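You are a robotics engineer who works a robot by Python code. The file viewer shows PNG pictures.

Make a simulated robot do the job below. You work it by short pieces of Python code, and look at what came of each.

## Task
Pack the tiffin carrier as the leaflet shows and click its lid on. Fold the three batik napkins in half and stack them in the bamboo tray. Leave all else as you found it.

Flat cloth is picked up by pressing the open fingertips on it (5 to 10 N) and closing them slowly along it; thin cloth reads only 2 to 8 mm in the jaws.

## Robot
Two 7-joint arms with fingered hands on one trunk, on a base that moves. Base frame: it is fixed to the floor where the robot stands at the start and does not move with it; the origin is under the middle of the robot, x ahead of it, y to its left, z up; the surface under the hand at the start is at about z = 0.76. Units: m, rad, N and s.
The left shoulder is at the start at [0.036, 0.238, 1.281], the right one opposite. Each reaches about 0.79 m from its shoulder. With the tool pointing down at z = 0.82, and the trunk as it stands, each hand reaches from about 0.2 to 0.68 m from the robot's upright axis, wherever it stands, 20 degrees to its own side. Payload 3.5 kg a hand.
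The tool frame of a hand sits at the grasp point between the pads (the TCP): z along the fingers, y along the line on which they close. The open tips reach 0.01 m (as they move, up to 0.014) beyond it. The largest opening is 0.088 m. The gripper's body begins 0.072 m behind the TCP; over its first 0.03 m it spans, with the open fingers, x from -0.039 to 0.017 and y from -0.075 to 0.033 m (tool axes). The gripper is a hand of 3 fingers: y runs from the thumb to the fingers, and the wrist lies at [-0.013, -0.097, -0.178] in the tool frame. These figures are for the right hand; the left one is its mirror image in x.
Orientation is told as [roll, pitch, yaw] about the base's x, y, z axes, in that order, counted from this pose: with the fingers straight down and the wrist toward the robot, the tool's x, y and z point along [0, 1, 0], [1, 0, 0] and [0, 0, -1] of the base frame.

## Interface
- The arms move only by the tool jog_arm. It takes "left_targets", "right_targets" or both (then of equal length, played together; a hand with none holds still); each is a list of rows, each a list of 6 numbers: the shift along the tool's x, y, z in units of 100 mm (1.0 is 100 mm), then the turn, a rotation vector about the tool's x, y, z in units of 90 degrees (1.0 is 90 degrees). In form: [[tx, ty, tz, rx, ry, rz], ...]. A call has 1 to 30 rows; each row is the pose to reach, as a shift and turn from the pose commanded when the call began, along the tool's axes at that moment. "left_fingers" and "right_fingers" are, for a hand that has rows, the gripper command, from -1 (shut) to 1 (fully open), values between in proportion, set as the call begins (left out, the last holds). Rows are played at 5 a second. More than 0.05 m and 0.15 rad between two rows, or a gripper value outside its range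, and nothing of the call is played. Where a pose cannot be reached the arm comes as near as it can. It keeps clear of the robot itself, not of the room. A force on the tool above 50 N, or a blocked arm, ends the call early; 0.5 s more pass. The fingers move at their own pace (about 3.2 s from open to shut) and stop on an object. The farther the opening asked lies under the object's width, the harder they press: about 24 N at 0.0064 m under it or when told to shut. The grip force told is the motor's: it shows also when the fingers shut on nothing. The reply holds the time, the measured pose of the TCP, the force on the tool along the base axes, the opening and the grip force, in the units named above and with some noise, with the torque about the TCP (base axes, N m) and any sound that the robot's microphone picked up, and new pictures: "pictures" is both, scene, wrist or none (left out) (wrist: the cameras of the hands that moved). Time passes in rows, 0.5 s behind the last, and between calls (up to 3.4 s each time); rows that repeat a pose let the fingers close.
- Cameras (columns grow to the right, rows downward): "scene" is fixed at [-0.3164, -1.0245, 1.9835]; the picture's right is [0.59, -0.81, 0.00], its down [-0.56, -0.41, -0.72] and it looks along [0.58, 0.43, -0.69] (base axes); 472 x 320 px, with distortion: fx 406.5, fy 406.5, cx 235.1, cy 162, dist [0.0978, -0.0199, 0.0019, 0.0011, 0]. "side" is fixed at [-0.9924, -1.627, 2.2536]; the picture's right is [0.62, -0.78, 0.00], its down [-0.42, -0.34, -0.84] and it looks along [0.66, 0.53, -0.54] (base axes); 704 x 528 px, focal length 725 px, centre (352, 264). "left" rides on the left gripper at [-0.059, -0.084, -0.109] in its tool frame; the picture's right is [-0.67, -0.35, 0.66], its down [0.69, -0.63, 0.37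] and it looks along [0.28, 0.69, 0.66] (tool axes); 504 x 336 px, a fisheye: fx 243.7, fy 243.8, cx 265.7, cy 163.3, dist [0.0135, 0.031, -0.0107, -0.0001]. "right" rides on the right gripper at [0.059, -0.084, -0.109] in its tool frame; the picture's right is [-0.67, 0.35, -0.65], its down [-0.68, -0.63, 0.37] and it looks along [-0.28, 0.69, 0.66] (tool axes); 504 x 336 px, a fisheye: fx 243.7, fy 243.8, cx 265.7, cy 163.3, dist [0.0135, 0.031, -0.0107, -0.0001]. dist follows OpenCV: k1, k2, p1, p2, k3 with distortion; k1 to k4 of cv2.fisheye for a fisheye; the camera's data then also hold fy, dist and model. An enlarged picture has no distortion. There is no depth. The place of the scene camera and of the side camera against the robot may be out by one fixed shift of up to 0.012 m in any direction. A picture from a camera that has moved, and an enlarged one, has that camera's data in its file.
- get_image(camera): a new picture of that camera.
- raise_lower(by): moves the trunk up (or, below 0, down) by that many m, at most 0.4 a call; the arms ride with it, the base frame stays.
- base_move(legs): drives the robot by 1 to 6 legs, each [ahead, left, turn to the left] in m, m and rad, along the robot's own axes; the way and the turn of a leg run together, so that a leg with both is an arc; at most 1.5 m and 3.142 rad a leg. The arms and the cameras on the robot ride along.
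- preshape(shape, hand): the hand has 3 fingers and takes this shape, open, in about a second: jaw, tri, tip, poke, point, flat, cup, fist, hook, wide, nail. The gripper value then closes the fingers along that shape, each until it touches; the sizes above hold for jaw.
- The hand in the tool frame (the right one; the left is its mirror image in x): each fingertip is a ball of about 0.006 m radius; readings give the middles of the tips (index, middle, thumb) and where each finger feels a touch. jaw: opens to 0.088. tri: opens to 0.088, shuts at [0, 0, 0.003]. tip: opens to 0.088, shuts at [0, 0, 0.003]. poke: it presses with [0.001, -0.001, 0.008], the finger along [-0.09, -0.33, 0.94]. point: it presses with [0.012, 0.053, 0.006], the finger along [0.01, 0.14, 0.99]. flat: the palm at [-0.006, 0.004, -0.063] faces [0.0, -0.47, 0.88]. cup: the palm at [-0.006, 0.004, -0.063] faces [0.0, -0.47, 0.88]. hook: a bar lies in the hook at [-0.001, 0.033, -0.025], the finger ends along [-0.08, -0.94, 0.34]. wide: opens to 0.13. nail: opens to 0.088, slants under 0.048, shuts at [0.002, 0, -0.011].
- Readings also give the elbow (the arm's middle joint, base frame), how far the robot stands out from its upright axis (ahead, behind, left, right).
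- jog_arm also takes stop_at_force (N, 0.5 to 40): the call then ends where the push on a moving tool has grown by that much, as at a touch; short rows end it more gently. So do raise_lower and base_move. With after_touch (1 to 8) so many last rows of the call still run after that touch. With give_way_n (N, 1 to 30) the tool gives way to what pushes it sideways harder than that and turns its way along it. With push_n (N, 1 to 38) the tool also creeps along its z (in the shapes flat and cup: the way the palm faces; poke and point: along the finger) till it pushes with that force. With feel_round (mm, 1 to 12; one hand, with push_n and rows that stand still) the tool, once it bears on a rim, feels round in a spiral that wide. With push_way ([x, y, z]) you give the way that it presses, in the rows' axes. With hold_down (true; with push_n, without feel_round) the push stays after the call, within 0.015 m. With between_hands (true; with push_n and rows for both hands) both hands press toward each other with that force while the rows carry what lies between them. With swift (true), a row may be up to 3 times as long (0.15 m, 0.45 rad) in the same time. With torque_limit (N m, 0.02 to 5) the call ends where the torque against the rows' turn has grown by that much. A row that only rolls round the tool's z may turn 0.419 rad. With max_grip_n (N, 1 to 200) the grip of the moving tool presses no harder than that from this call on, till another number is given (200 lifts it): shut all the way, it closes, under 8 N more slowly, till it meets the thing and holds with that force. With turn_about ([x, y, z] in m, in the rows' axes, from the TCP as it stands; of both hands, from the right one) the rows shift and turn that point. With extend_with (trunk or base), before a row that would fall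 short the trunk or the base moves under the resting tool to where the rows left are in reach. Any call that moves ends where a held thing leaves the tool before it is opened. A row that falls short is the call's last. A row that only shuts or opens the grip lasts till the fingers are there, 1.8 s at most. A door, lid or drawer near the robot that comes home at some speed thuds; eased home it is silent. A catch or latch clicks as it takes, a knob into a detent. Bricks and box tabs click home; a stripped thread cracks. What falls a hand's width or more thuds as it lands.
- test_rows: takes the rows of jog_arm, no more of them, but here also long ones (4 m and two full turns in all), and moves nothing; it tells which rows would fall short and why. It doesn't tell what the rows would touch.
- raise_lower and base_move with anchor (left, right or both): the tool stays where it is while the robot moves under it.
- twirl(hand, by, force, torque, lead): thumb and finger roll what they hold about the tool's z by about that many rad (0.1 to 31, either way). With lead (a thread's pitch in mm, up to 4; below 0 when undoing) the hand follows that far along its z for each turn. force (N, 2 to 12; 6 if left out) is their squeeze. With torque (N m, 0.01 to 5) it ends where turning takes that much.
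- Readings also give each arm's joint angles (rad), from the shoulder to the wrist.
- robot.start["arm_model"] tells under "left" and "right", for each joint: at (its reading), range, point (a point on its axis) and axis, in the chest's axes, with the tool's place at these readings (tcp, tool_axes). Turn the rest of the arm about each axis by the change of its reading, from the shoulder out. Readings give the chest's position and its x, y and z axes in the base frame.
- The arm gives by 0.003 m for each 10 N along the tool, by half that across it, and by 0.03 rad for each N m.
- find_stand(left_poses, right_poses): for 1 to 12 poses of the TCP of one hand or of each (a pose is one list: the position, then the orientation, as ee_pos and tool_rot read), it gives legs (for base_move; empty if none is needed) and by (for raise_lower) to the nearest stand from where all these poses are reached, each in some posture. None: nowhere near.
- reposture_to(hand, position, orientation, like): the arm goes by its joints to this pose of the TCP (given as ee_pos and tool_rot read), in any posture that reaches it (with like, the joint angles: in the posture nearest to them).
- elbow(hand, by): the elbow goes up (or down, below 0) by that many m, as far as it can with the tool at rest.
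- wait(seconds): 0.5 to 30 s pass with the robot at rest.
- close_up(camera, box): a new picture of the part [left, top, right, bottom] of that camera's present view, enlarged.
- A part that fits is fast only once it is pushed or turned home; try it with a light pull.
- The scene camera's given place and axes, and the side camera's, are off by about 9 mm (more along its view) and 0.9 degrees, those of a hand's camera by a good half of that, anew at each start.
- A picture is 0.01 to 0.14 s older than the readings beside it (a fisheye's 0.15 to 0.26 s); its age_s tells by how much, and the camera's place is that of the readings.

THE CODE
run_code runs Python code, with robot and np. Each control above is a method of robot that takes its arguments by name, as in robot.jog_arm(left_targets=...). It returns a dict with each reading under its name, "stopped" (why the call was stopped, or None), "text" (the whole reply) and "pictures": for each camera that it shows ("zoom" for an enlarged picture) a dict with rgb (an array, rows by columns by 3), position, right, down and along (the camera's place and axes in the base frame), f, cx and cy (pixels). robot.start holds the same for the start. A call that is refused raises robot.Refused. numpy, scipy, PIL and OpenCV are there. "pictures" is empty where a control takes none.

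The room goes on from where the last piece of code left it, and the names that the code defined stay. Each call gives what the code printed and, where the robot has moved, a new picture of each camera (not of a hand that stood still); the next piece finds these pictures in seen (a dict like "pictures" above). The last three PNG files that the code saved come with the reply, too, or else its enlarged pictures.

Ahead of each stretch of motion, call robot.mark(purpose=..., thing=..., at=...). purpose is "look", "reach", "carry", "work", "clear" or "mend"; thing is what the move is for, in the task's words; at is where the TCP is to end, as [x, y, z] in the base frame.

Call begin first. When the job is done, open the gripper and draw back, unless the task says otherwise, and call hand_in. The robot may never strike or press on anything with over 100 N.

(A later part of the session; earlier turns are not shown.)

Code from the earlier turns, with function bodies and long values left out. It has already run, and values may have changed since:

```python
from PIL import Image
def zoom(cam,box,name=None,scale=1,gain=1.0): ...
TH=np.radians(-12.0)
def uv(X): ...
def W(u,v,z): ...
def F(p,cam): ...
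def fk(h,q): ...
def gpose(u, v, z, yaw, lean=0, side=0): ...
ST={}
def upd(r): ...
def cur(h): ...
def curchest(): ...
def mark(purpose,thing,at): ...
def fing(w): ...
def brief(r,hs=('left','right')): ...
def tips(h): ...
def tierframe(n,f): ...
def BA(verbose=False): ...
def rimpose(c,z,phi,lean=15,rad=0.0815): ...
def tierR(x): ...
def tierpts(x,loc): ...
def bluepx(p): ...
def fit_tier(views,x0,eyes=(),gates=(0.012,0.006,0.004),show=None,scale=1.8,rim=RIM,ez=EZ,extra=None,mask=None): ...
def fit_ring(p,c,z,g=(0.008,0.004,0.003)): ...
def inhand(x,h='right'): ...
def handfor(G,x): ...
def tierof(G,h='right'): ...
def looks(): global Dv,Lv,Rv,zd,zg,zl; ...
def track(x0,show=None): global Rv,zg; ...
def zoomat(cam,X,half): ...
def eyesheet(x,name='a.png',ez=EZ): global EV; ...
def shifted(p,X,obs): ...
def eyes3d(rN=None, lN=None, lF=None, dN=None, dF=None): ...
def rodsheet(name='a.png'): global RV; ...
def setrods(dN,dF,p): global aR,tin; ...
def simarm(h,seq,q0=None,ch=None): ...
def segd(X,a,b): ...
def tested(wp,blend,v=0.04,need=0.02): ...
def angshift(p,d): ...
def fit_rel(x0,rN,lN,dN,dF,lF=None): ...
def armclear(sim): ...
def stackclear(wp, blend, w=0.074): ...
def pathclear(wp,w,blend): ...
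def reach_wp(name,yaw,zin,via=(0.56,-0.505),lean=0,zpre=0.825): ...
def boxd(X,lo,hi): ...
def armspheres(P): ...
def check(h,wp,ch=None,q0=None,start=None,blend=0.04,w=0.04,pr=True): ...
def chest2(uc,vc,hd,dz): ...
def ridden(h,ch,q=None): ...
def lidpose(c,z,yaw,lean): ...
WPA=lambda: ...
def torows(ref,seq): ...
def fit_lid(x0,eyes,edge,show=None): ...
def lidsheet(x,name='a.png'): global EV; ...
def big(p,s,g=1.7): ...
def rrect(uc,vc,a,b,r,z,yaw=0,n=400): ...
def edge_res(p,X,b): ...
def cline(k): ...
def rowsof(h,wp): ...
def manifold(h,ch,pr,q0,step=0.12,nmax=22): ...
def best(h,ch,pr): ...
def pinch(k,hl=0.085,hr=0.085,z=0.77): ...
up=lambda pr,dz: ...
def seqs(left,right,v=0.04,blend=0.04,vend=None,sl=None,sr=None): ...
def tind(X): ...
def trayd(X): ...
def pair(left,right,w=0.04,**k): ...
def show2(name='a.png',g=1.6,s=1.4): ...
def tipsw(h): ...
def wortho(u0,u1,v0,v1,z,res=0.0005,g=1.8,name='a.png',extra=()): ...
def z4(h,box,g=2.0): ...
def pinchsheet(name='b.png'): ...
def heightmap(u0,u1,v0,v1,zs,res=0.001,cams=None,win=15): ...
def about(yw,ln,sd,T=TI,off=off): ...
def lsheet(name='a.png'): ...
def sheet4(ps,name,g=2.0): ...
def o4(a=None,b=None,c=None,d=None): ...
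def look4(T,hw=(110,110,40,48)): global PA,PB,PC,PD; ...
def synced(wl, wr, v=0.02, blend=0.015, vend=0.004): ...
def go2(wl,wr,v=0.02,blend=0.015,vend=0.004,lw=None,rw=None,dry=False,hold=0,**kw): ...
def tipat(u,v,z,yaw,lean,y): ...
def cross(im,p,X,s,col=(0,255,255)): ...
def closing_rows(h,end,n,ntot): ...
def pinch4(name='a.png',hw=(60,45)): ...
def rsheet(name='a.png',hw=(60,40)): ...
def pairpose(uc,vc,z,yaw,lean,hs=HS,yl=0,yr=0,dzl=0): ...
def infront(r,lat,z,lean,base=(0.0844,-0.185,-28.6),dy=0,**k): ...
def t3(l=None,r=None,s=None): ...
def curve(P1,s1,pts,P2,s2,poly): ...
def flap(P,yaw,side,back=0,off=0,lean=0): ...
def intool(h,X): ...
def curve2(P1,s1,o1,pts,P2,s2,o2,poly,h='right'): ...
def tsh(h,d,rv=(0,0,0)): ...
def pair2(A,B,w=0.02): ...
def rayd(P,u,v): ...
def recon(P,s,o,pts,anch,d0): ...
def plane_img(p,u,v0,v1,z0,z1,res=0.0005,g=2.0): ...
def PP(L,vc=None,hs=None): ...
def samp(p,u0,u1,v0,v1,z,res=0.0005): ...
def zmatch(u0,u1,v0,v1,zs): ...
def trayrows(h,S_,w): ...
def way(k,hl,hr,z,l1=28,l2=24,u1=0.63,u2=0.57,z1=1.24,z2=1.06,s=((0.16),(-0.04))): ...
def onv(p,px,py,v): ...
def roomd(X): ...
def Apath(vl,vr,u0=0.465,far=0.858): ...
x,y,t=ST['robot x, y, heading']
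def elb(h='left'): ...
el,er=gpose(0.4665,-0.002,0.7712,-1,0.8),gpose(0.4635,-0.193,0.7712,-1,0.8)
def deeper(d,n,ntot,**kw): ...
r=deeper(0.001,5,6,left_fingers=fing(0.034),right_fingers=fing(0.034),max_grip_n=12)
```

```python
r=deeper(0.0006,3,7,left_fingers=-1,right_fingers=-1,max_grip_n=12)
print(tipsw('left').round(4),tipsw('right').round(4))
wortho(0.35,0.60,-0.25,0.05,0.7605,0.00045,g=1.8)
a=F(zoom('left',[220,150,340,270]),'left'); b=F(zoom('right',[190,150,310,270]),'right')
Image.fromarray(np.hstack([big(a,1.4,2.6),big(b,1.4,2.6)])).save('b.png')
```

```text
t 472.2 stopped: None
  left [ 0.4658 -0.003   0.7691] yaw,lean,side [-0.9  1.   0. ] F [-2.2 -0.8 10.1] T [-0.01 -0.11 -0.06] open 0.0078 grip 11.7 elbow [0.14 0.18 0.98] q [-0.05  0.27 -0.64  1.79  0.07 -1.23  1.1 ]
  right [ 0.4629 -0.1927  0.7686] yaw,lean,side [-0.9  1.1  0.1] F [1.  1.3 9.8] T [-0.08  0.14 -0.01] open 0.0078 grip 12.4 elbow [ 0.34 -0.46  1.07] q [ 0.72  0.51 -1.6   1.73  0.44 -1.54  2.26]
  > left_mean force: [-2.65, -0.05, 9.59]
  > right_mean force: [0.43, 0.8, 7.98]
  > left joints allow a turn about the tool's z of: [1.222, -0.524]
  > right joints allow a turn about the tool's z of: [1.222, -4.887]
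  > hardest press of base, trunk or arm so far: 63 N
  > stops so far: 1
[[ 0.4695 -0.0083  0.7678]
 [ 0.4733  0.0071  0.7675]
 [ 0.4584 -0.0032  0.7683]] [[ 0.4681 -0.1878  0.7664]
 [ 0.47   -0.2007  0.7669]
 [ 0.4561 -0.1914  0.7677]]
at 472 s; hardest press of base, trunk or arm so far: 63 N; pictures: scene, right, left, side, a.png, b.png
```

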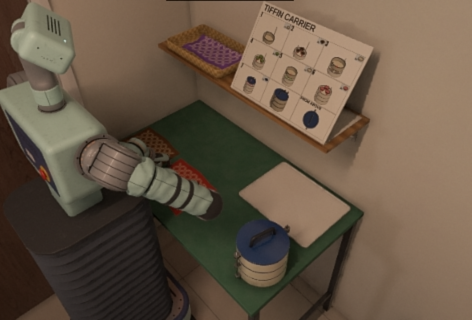

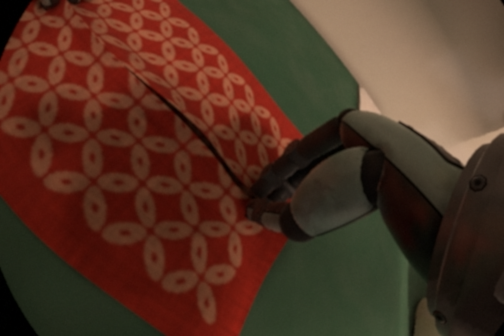

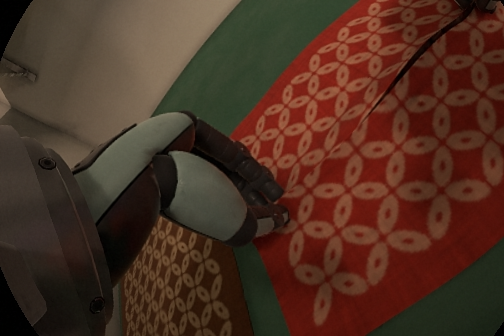

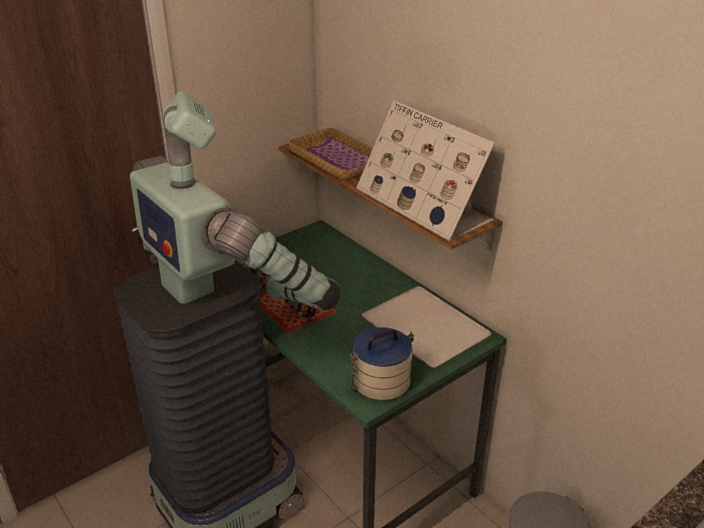

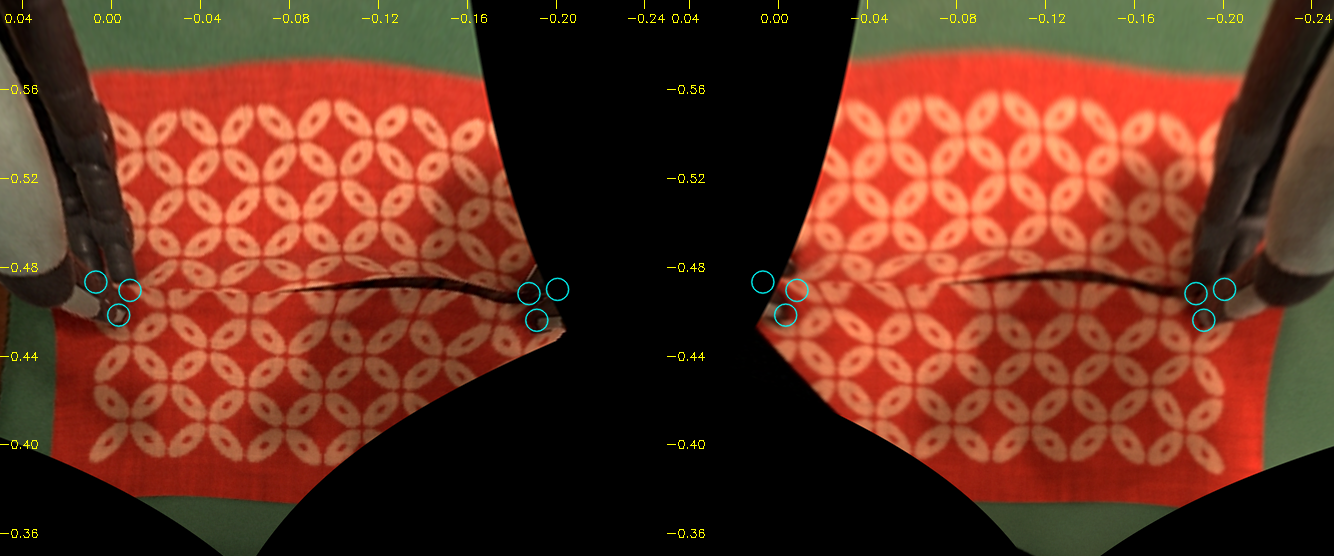

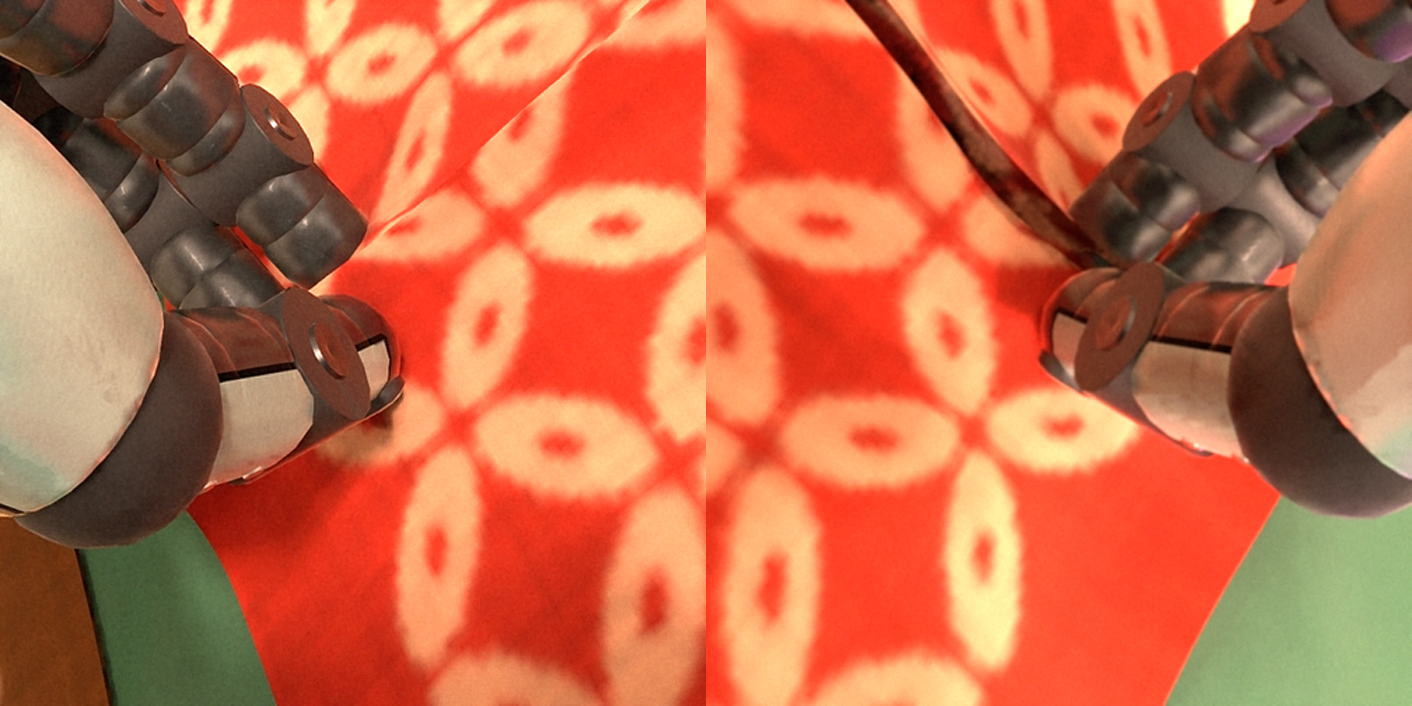

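```python
a=F(zoom('left',[414,0,504,90]),'left'); b=F(zoom('right',[0,0,90,90]),'right')
Image.fromarray(np.hstack([big(a,1.4,2.6),big(b,1.4,2.6)])).save('a.png')
c=zoomat('side',[W(0.465,-0.2,0.77)],20); d=zoomat('scene',[W(0.465,-0.2,0.77)],20)
Image.fromarray(np.hstack([big(c,1.2,2.2)[:630],big(d,1.98,2.2)[:630]])).save('b.png')
r=upd(robot.wait(seconds=0.5)); brief(r); print(ST['left_fingertips'],ST['right_fingertips'])
```

```text
t 472.7 stopped: None
  left [ 0.4655 -0.0028  0.7692] yaw,lean,side [-0.9  1.   0. ] F [-2.7 -0.5 10.8] T [-0.01 -0.08 -0.02] open 0.0066 grip 12.2 elbow [0.14 0.18 0.98] q [-0.05  0.27 -0.64  1.79  0.07 -1.23  1.1 ]
  right [ 0.4628 -0.1926  0.7688] yaw,lean,side [-0.9  1.1  0.1] F [ 0.8  1.7 10.3] T [-0.08  0.1  -0.02] open 0.0067 grip 11.8 elbow [ 0.34 -0.46  1.07] q [ 0.72  0.51 -1.6   1.73  0.45 -1.54  2.26]
  > left_mean force: [-2.68, 0.19, 10.86]
  > right_mean force: [1.16, 0.91, 9.79]
  > hardest press of base, trunk or arm so far: 63 N
  > stops so far: 1
[[-0.0036, 0.0054, 0.0022], [0.0095, 0.0072, 0.003], [-0.0003, -0.0074, 0.0007]] [[0.0049, 0.0051, 0.0023], [-0.0079, 0.0072, 0.0018], [0.0012, -0.0068, 0.0008]]
at 473 s; hardest press of base, trunk or arm so far: 63 N; pictures: scene, side, a.png, b.png
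```

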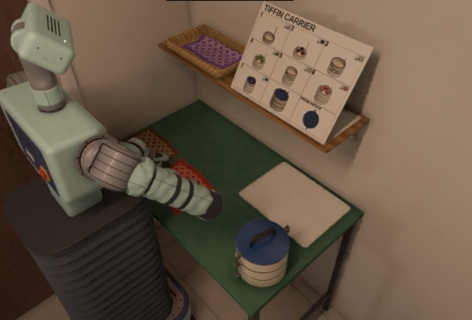

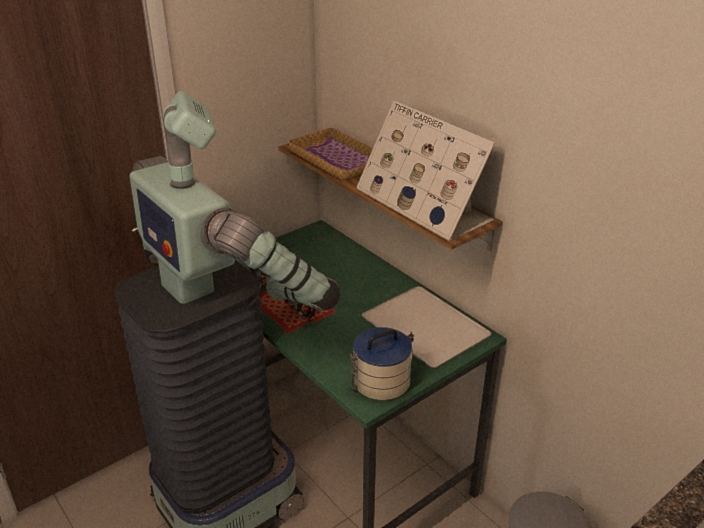

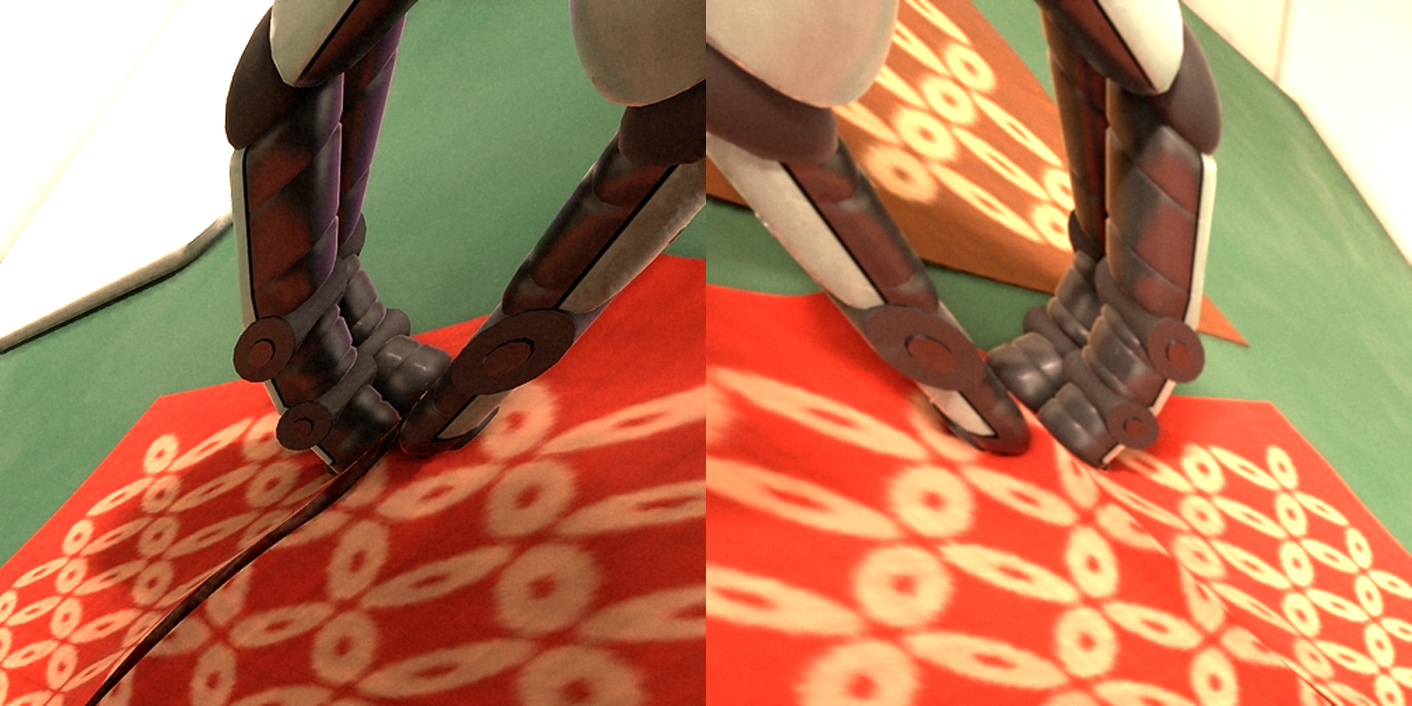

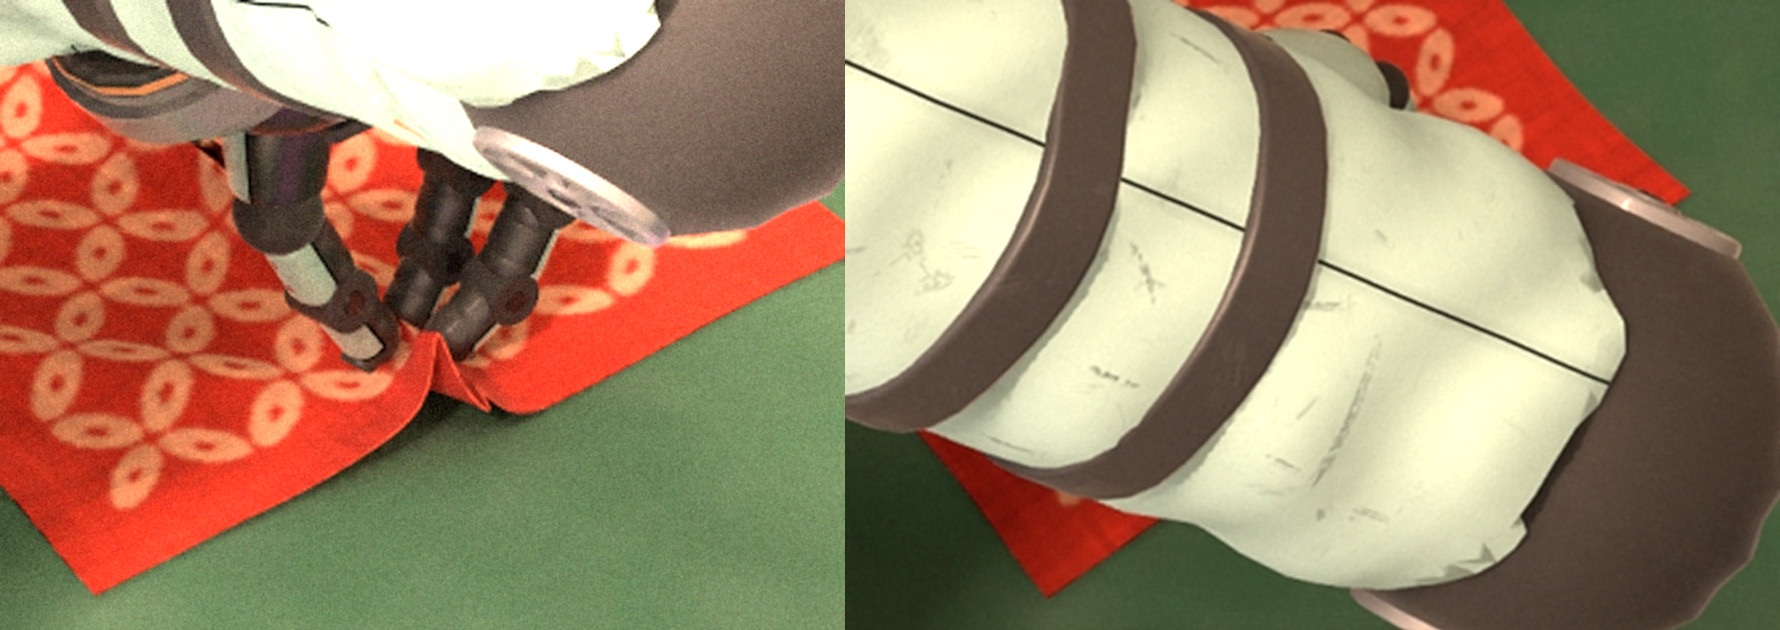

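```python
wl=[gpose(0.466,-0.003,0.80,-1,1),gpose(0.475,-0.004,0.90,-0.5,6)]; wr=[gpose(0.463,-0.1927,0.80,-1,1),gpose(0.474,-0.1937,0.90,-0.5,6)]
cl=check('left',wl,w=0); assert cl[1]['handle']>0.008
mark('carry','red batik napkin',wl[-1][0])
r=go2(wl,wr,v=0.012,vend=0.003); elb()
look4(W(0.47,-0.1,0.85),(150,150,35,45))
```

```text
left arm {'handle': 0.021} hand {'table': 0.006} err 0.0001 margin 0.34(j4) |q6|min 1.25 q [-0.06  0.19 -0.55  2.17  0.22 -1.63  1.04] elbow [0.13 0.16 0.97]
t 475.9 stopped: None
  left [ 0.476  -0.0029  0.8951] yaw,lean,side [-0.5  6.   0. ] F [-0.6 -0.3 -0.4] T [-0.05 -0.09 -0.1 ] open 0.0015 grip 11.8 elbow [0.13 0.16 0.97] q [-0.07  0.2  -0.55  2.18  0.2  -1.61  1.03]
  right [ 0.4754 -0.1937  0.8965] yaw,lean,side [-0.5  5.7  0.1] F [ 1.1 -0.6 -1. ] T [0.02 0.2  0.02] open 0.0043 grip 12.0 elbow [ 0.36 -0.49  1.1 ] q [ 0.78  0.63 -1.41  2.13  0.69 -1.94  2.27]
  > left joints allow a turn about the tool's z of: [5.585, -0.524]
  > right joints allow a turn about the tool's z of: [1.047, -3.84]
  > hardest press of base, trunk or arm so far: 63 N
  > stops so far: 1
left elbow [0.132 0.165 0.974] {'handle': 0.038}
at 477 s; hardest press of base, trunk or arm so far: 63 N; pictures: scene, right, left, side, a.png, b.png
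```

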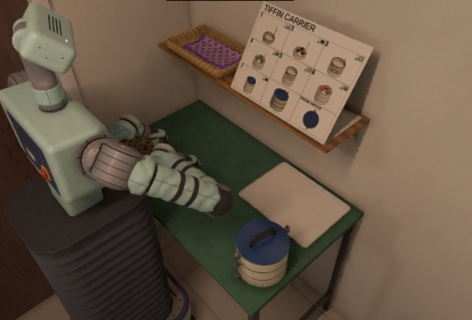

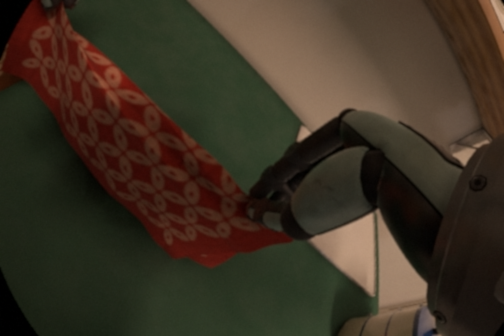

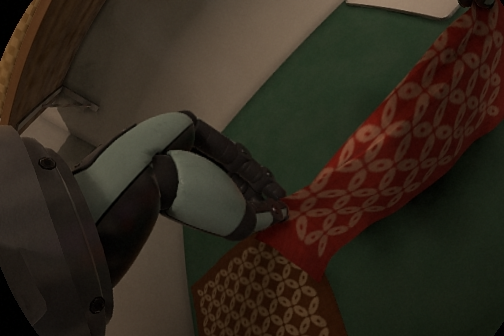

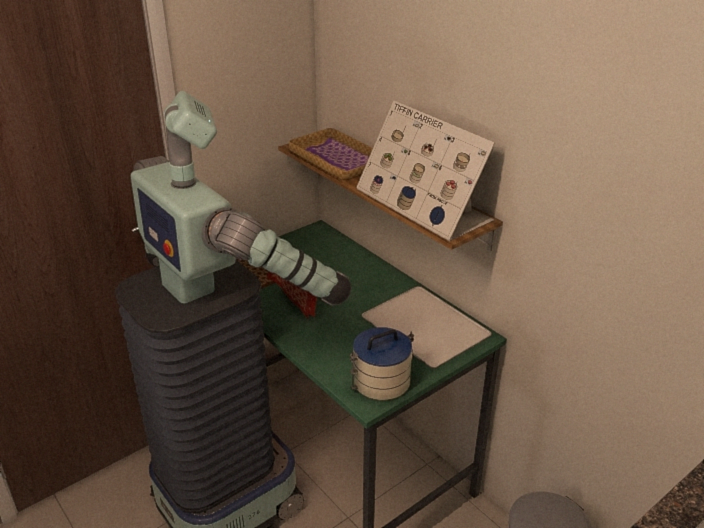

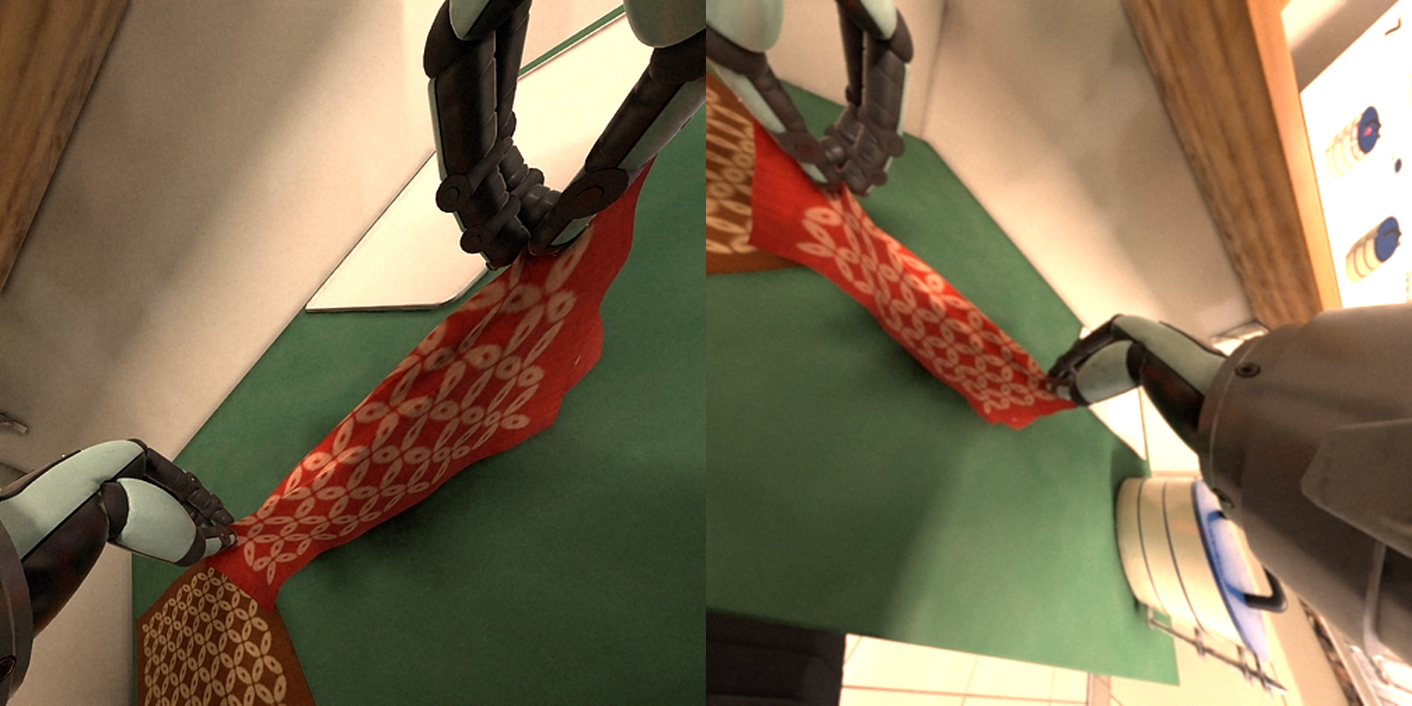

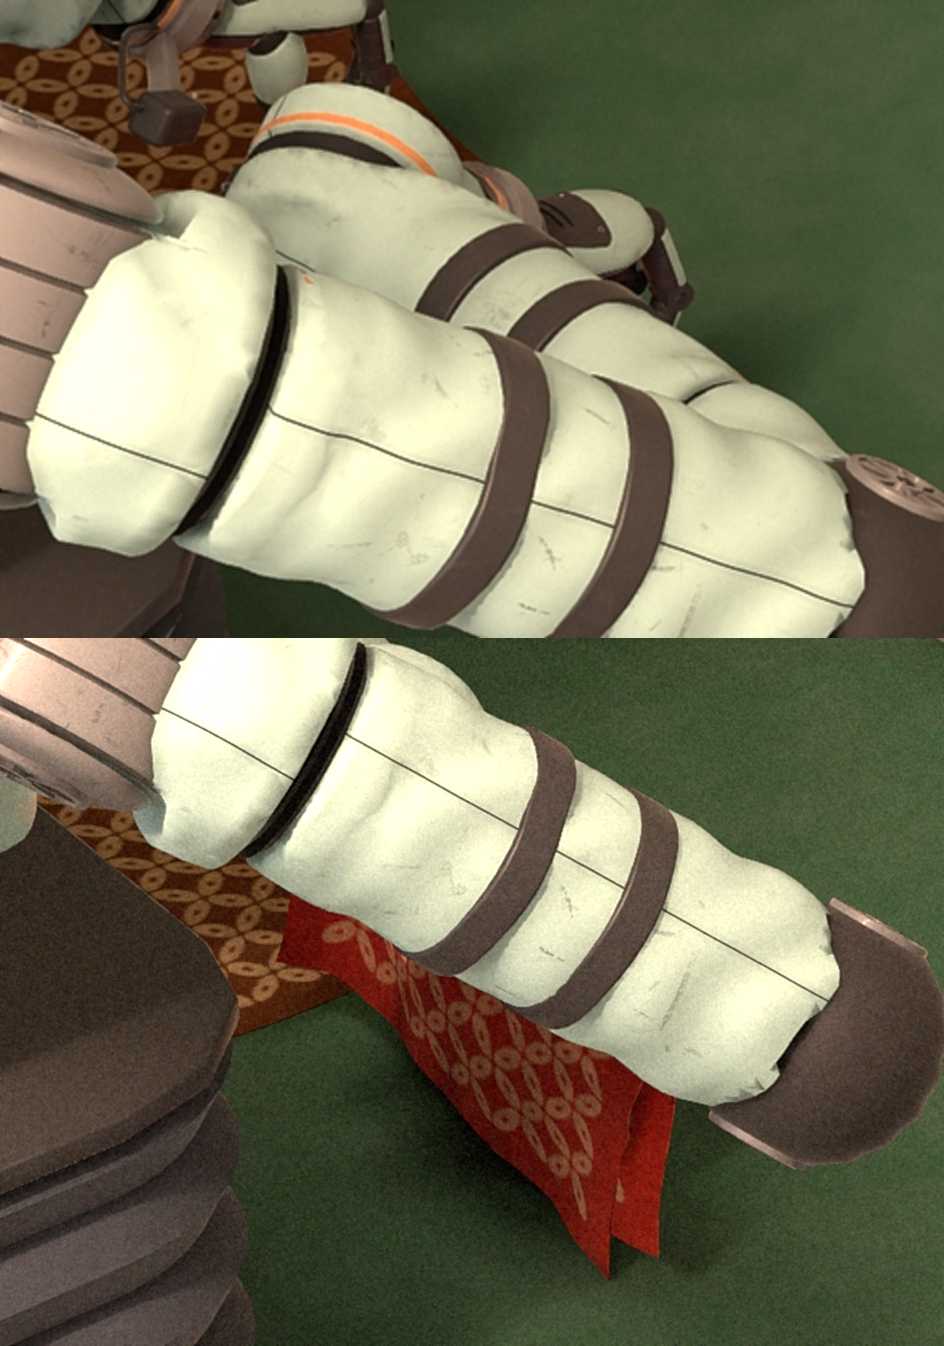

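```python
print('NL',o4((273,607),(752,245),None,(281,963)))
print('NR',o4((553,428),(990,424),None,(608,1278)),o4(None,(990,424),None,(608,1278)))
print('FR',o4((600,362),(1020,431),None,(659,1256)),o4(None,(1020,431),None,(659,1256)))
pl=F(robot.get_image(camera='left')['pictures']['left'],'left'); pr_=F(robot.get_image(camera='right')['pictures']['right'],'right')
Image.fromarray(np.hstack([plane_img(q,0.468,-0.26,0.06,0.74,0.93,g=2.4) for q in (pl,pr_)])).save('a.png')
a=F(zoom('left',[230,160,360,290]),'left'); b=F(zoom('right',[0,0,130,130]),'right')
Image.fromarray(np.hstack([big(a,1.4,3.0),big(b,1.4,2.6)])).save('b.png')
a2=F(zoom('left',[374,0,504,170]),'left'); b2=F(zoom('right',[150,150,310,290]),'right')
Image.fromarray(np.hstack([big(a2,1.4,3.0),big(b2,1.4,2.6)])).save('c.png')
```

```text
NL (array([0.4535, 0.0304, 0.8063]), [0.0022, 0.0018, 0.0023])
NR (array([ 0.4612, -0.2015,  0.7619]), [0.0026, 0.0021, 0.0006]) (array([ 0.4619, -0.2022,  0.7631]), [0.0007, 0.0007])
FR (array([ 0.4662, -0.2321,  0.7885]), [0.0033, 0.0026, 0.0013]) (array([ 0.466 , -0.2337,  0.7911]), [0.0001, 0.0001])
at 477 s; hardest press of base, trunk or arm so far: 63 N; pictures: a.png, b.png, c.png
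```

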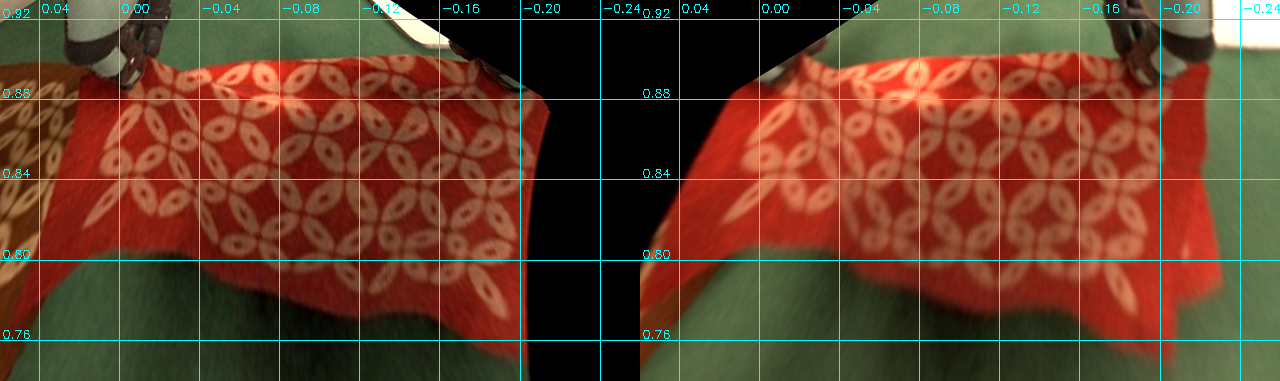

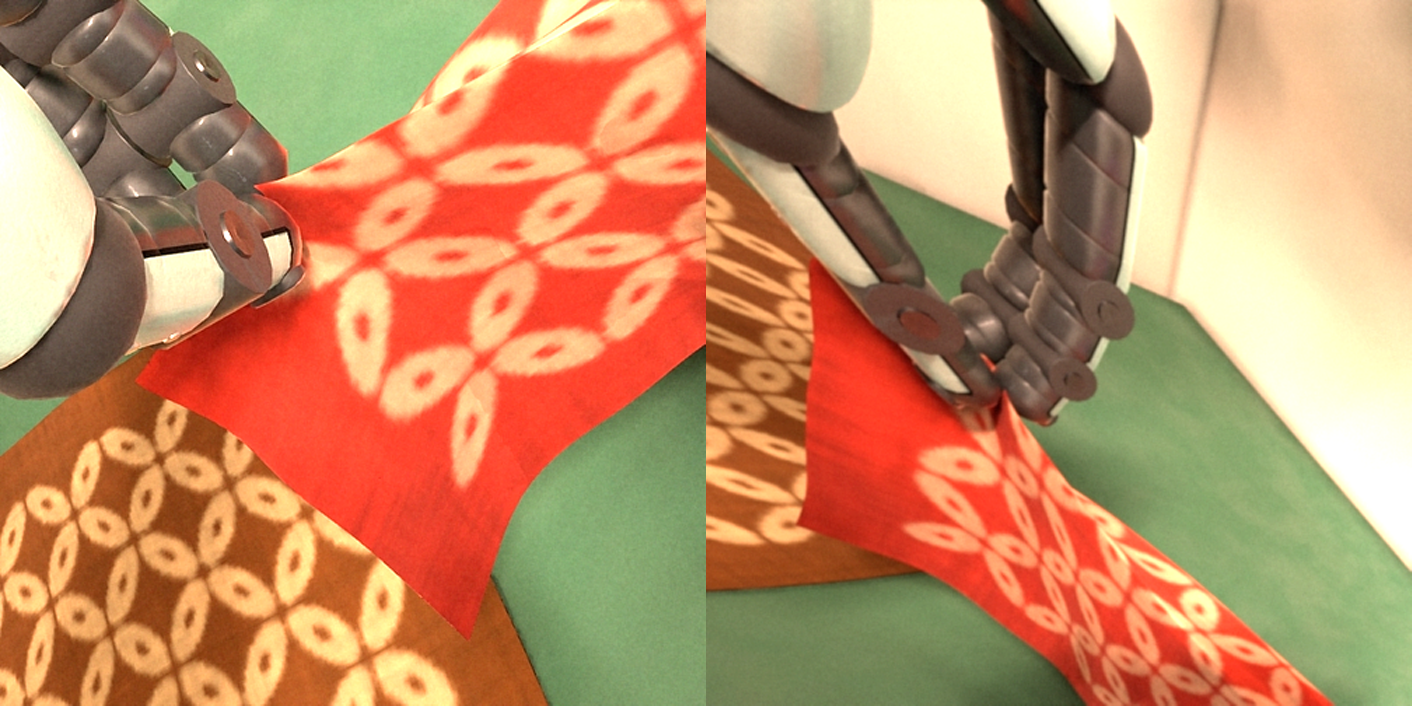

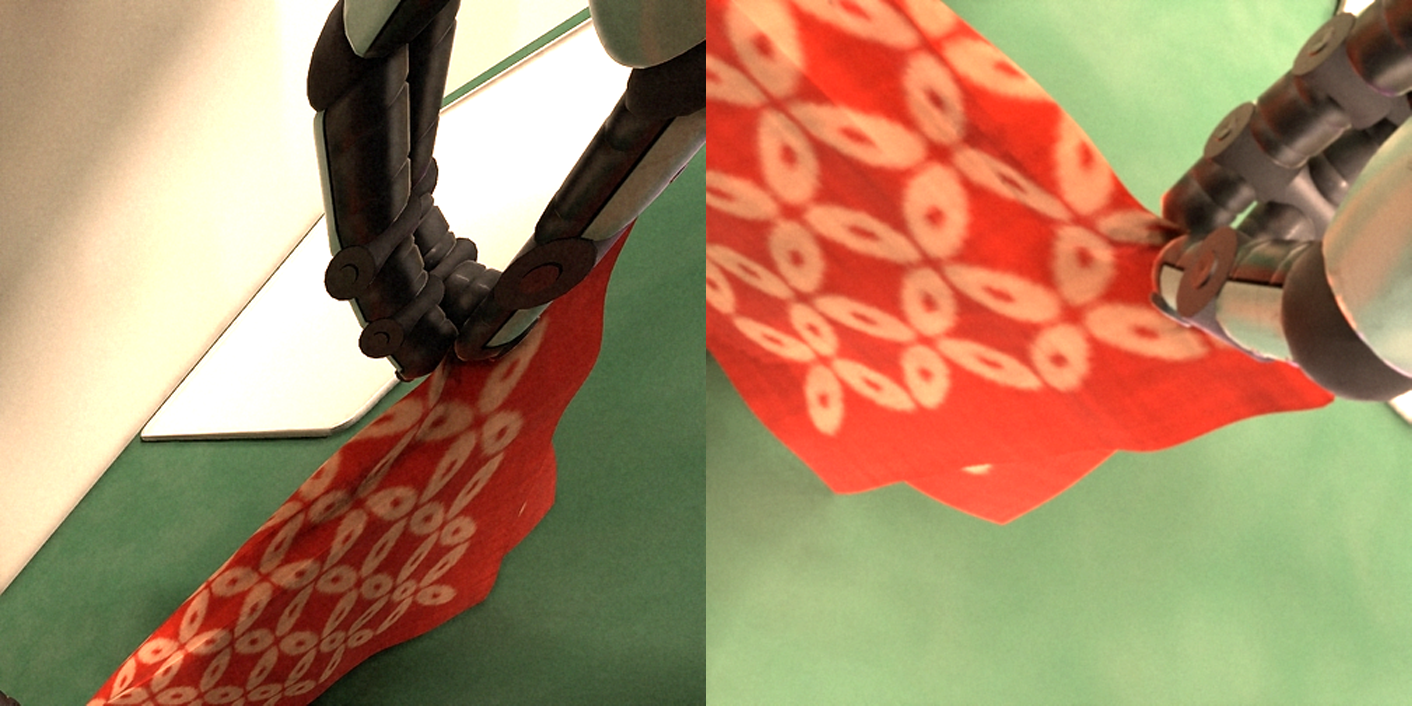

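```python
wl=[gpose(0.52,-0.035,1.06,0,20),gpose(0.55,-0.075,1.21,0,29),gpose(0.565,-0.11,1.33,0,34)]
wr=[gpose(0.52,-0.22,1.04,0,16,10),gpose(0.55,-0.24,1.125,0,16,28),gpose(0.565,-0.24,1.20,0,14,46)]
A,B=go2(wl,wr,v=0.03,dry=True); pair2(A,B,0.0)
ql=check('left',wl,w=0)[0]; qr=check('right',wr,w=0)[0]
for yaw in (-40,-20,0,20,40):
  for side in (90,105):
    wp=[gpose(0.57,-0.24,1.12,yaw/2,5,70),flap((0.575,-0.11,1.08),yaw,side,0.05),flap((0.575,-0.11,1.08),yaw,side,0)]
    print(yaw,side,end=' '); check('right',wp,q0=qr,start=wr[-1],w=0.03)
```

```text
20 rows; span 0.182 0.191
every row is in reach
hand gap [0.034 0.036 0.038 0.041 0.043 0.046 0.049 0.053 0.058 0.063 0.069 0.076 0.081 0.085 0.089 0.093 0.096 0.098 0.1   0.101]
left arm {'handle': 0.042} hand {} err 0.0024 margin 0.01(j2) |q6|min 1.62 q [ 1.09 -0.39 -0.2   2.1   0.29 -2.47  1.07] elbow [ 0.37 -0.05  1.14]
right arm {} hand {} err 0.0001 margin 0.09(j4) |q6|min 0.72 q [ 0.98  1.37 -0.86  2.31  0.98 -0.72  1.93] elbow [ 0.3  -0.62  1.28]
-40 90 right arm {} hand {} err 0.0001 margin 0.19(j4) |q6|min 0.72 q [ 0.13  0.12 -0.7   2.   -0.62 -0.81  2.65] elbow [ 0.19 -0.38  0.98]
-40 105 right arm {} hand {} err 0.0001 margin 0.03(j2) |q6|min 0.04 q [-0.18 -0.37 -0.37  1.83 -1.13  0.05  2.43] elbow [ 0.11 -0.24  1.  ]
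-20 90 right arm {} hand {} err 0.0001 margin 0.20(j4) |q6|min 0.46 q [ 0.21  0.3  -0.6   2.   -0.02 -0.48  2.17] elbow [ 0.22 -0.43  0.99]
-20 105 right arm {} hand {} err 0.0001 margin 0.20(j4) |q6|min 0.02 q [ 0.1   0.14 -0.51  1.84 -0.07 -0.06  1.98] elbow [ 0.18 -0.39  0.98]
0 90 right arm {} hand {} err 0.0002 margin 0.21(j4) |q6|min 0.01 q [ 0.49  0.63 -0.79  1.86  0.63 -0.12  1.77] elbow [ 0.29 -0.51  1.06]
0 105 right arm {} hand {} err 0.0001 margin 0.21(j4) |q6|min 0.02 q [ 0.46  0.57 -0.84  1.72  0.64  0.25  1.67] elbow [ 0.29 -0.5   1.04]
20 90 right arm {} hand {} err 0.0001 margin 0.21(j4) |q6|min 0.06 q [ 1.23  0.84 -1.7   1.61  0.85  0.69  1.68] elbow [ 0.41 -0.51  1.23]
20 105 right arm {} hand {} err 0.0001 margin 0.21(j4) |q6|min 0.08 q [ 1.12  0.74 -1.66  1.49  0.79  0.95  1.69] elbow [ 0.41 -0.5   1.19]
40 90 right arm {'shelf': 0.027, 'board': 0.046} hand {'shelf': 0.035} err 0.0001 margin 0.01(j5) |q6|min 0.15 q [ 0.79  0.5  -0.75  1.22  2.78 -1.18  0.28] elbow [ 0.37 -0.46  1.1 ]
40 105 right arm {'shelf': 0.055, 'board': 0.071} hand {'shelf': 0.044} err 0.0002 margin 0.01(j5) |q6|min 0.15 q [ 0.66  0.3  -0.5   1.1   2.77 -1.39  0.42] elbow [ 0.35 -0.41  1.06]
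at 477 s; hardest press of base, trunk or arm so far: 63 N; pictures: scene, side
```

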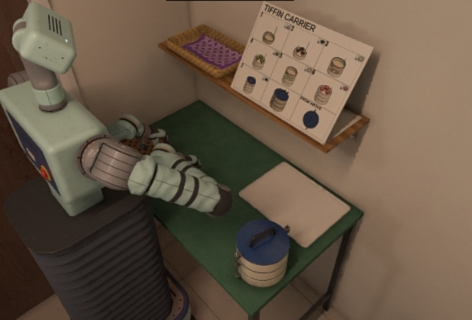

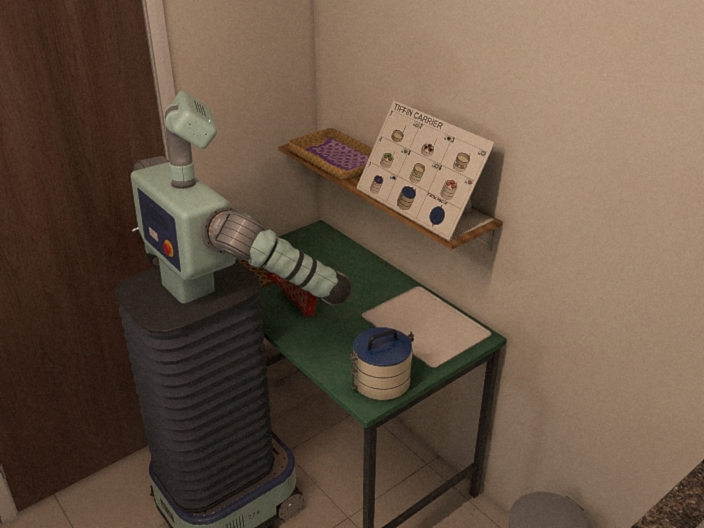

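```python
wl=[gpose(0.53,-0.01,1.06,0,20),gpose(0.565,-0.015,1.21,0,29),gpose(0.58,-0.025,1.33,0,34)]
wr=[gpose(0.53,-0.195,1.04,0,16,8),gpose(0.565,-0.18,1.125,0,16,24),gpose(0.58,-0.155,1.20,0,14,42)]
A,B=go2(wl,wr,v=0.03,dry=True); pair2(A,B,0.0)
ql=check('left',wl,w=0)[0]; qr=check('right',wr,w=0)[0]
for yaw in (-40,-20,0,15):
  for side in (80,95):
    wp=[gpose(0.58,-0.16,1.12,yaw/2,5,65),flap((0.59,-0.03,1.08),yaw,side,0.05),flap((0.59,-0.03,1.08),yaw,side,0)]
    print(yaw,side,end=' '); check('right',wp,q0=qr,start=wr[-1],w=0.03)
```

```text
20 rows; span 0.182 0.191
every row is in reach
hand gap [0.034 0.035 0.037 0.039 0.04  0.042 0.044 0.047 0.052 0.056 0.062 0.067 0.072 0.077 0.081 0.084 0.087 0.09  0.091 0.092]
left arm {'handle': 0.041} hand {} err 0.0001 margin 0.06(j2) |q6|min 1.62 q [ 1.08 -0.34  0.04  2.24  0.39 -2.47  0.85] elbow [ 0.38 -0.03  1.14]
right arm {} hand {} err 0.0001 margin 0.18(j4) |q6|min 1.20 q [ 1.06  0.96 -0.82  2.23  1.02 -1.2   2.03] elbow [ 0.38 -0.55  1.23]
-40 80 right arm {} hand {} err 0.0001 margin 0.19(j7) |q6|min 1.16 q [ 0.46  0.08 -0.9   1.84 -0.37 -1.27  2.81] elbow [ 0.28 -0.35  1.01]
-40 95 right arm {} hand {} err 0.0001 margin 0.01(j7) |q6|min 0.84 q [ 0.27 -0.04 -0.8   1.72 -0.92 -0.84  2.99] elbow [ 0.23 -0.32  0.99]
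-20 80 right arm {} hand {} err 0.0001 margin 0.28(j4) |q6|min 0.82 q [ 0.44  0.2  -0.76  1.88 -0.04 -0.82  2.34] elbow [ 0.28 -0.39  1.01]
-20 95 right arm {} hand {} err 0.0001 margin 0.28(j4) |q6|min 0.35 q [ 0.25  0.02 -0.62  1.76 -0.27 -0.35  2.19] elbow [ 0.23 -0.35  0.98]
0 80 right arm {} hand {} err 0.0001 margin 0.29(j4) |q6|min 0.44 q [ 0.61  0.41 -0.79  1.77  0.56 -0.47  1.86] elbow [ 0.33 -0.44  1.05]
0 95 right arm {} hand {} err 0.0001 margin 0.29(j4) |q6|min 0.05 q [ 0.53  0.34 -0.78  1.66  0.56 -0.1   1.71] elbow [ 0.31 -0.43  1.03]
15 80 right arm {} hand {'shelf': 0.043} err 0.0001 margin 0.29(j4) |q6|min 0.14 q [ 1.16  0.67 -1.44  1.61  1.36  0.19  1.28] elbow [ 0.42 -0.47  1.19]
15 95 right arm {} hand {} err 0.0001 margin 0.29(j4) |q6|min 0.04 q [ 1.11  0.6  -1.5   1.49  1.06  0.54  1.51] elbow [ 0.42 -0.46  1.17]
at 477 s; hardest press of base, trunk or arm so far: 63 N; pictures: scene, side
```

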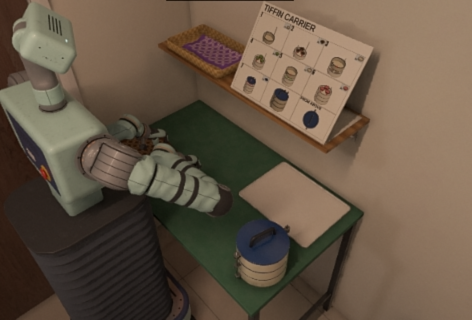

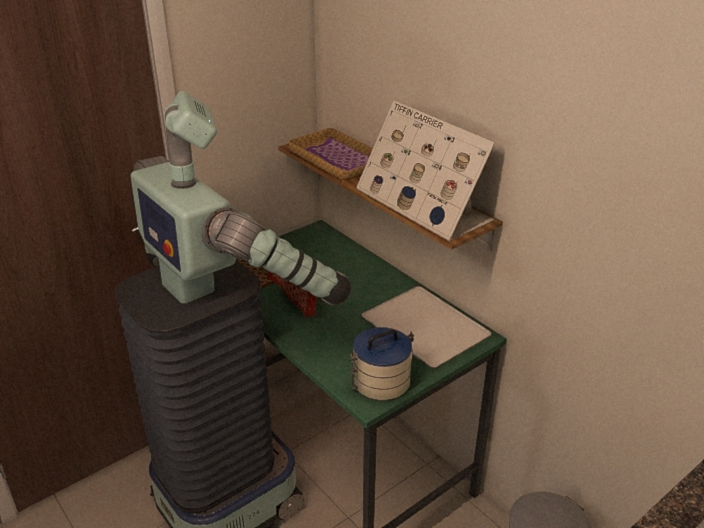

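```python
mark('mend','red batik napkin',wl[-1][0])
r=go2(wl,wr,v=0.028,vend=0.004); elb()
look4(W(0.58,-0.09,1.2),(130,130,40,50))
```

```text
t 482.1 stopped: None
  left [ 0.5804 -0.0254  1.3304] yaw,lean,side [-0.2 33.8  0.1] F [ 0.1  1.3 -2.1] T [-0.11 -0.31 -0.16] open 0.0015 grip 12.0 elbow [0.42 0.04 1.14] q [ 1.09 -0.04 -0.1   2.25  0.99 -2.86  1.48]
  right [ 0.5803 -0.1545  1.1995] yaw,lean,side [ 0.  14.  41.9] F [ 0.9  0.2 -0.8] T [ 0.03 -0.13  0.03] open 0.0043 grip 12.0 elbow [ 0.38 -0.55  1.22] q [ 1.06  0.94 -0.82  2.24  1.02 -1.24  2.05]
  > left joints allow a turn about the tool's z of: [2.793, -0.524]
  > right joints allow a turn about the tool's z of: [0.698, -0.873]
  > hardest press of base, trunk or arm so far: 63 N
  > stops so far: 1
left elbow [0.418 0.046 1.145] {}
at 483 s; hardest press of base, trunk or arm so far: 63 N; pictures: scene, right, left, side, a.png, b.png
```

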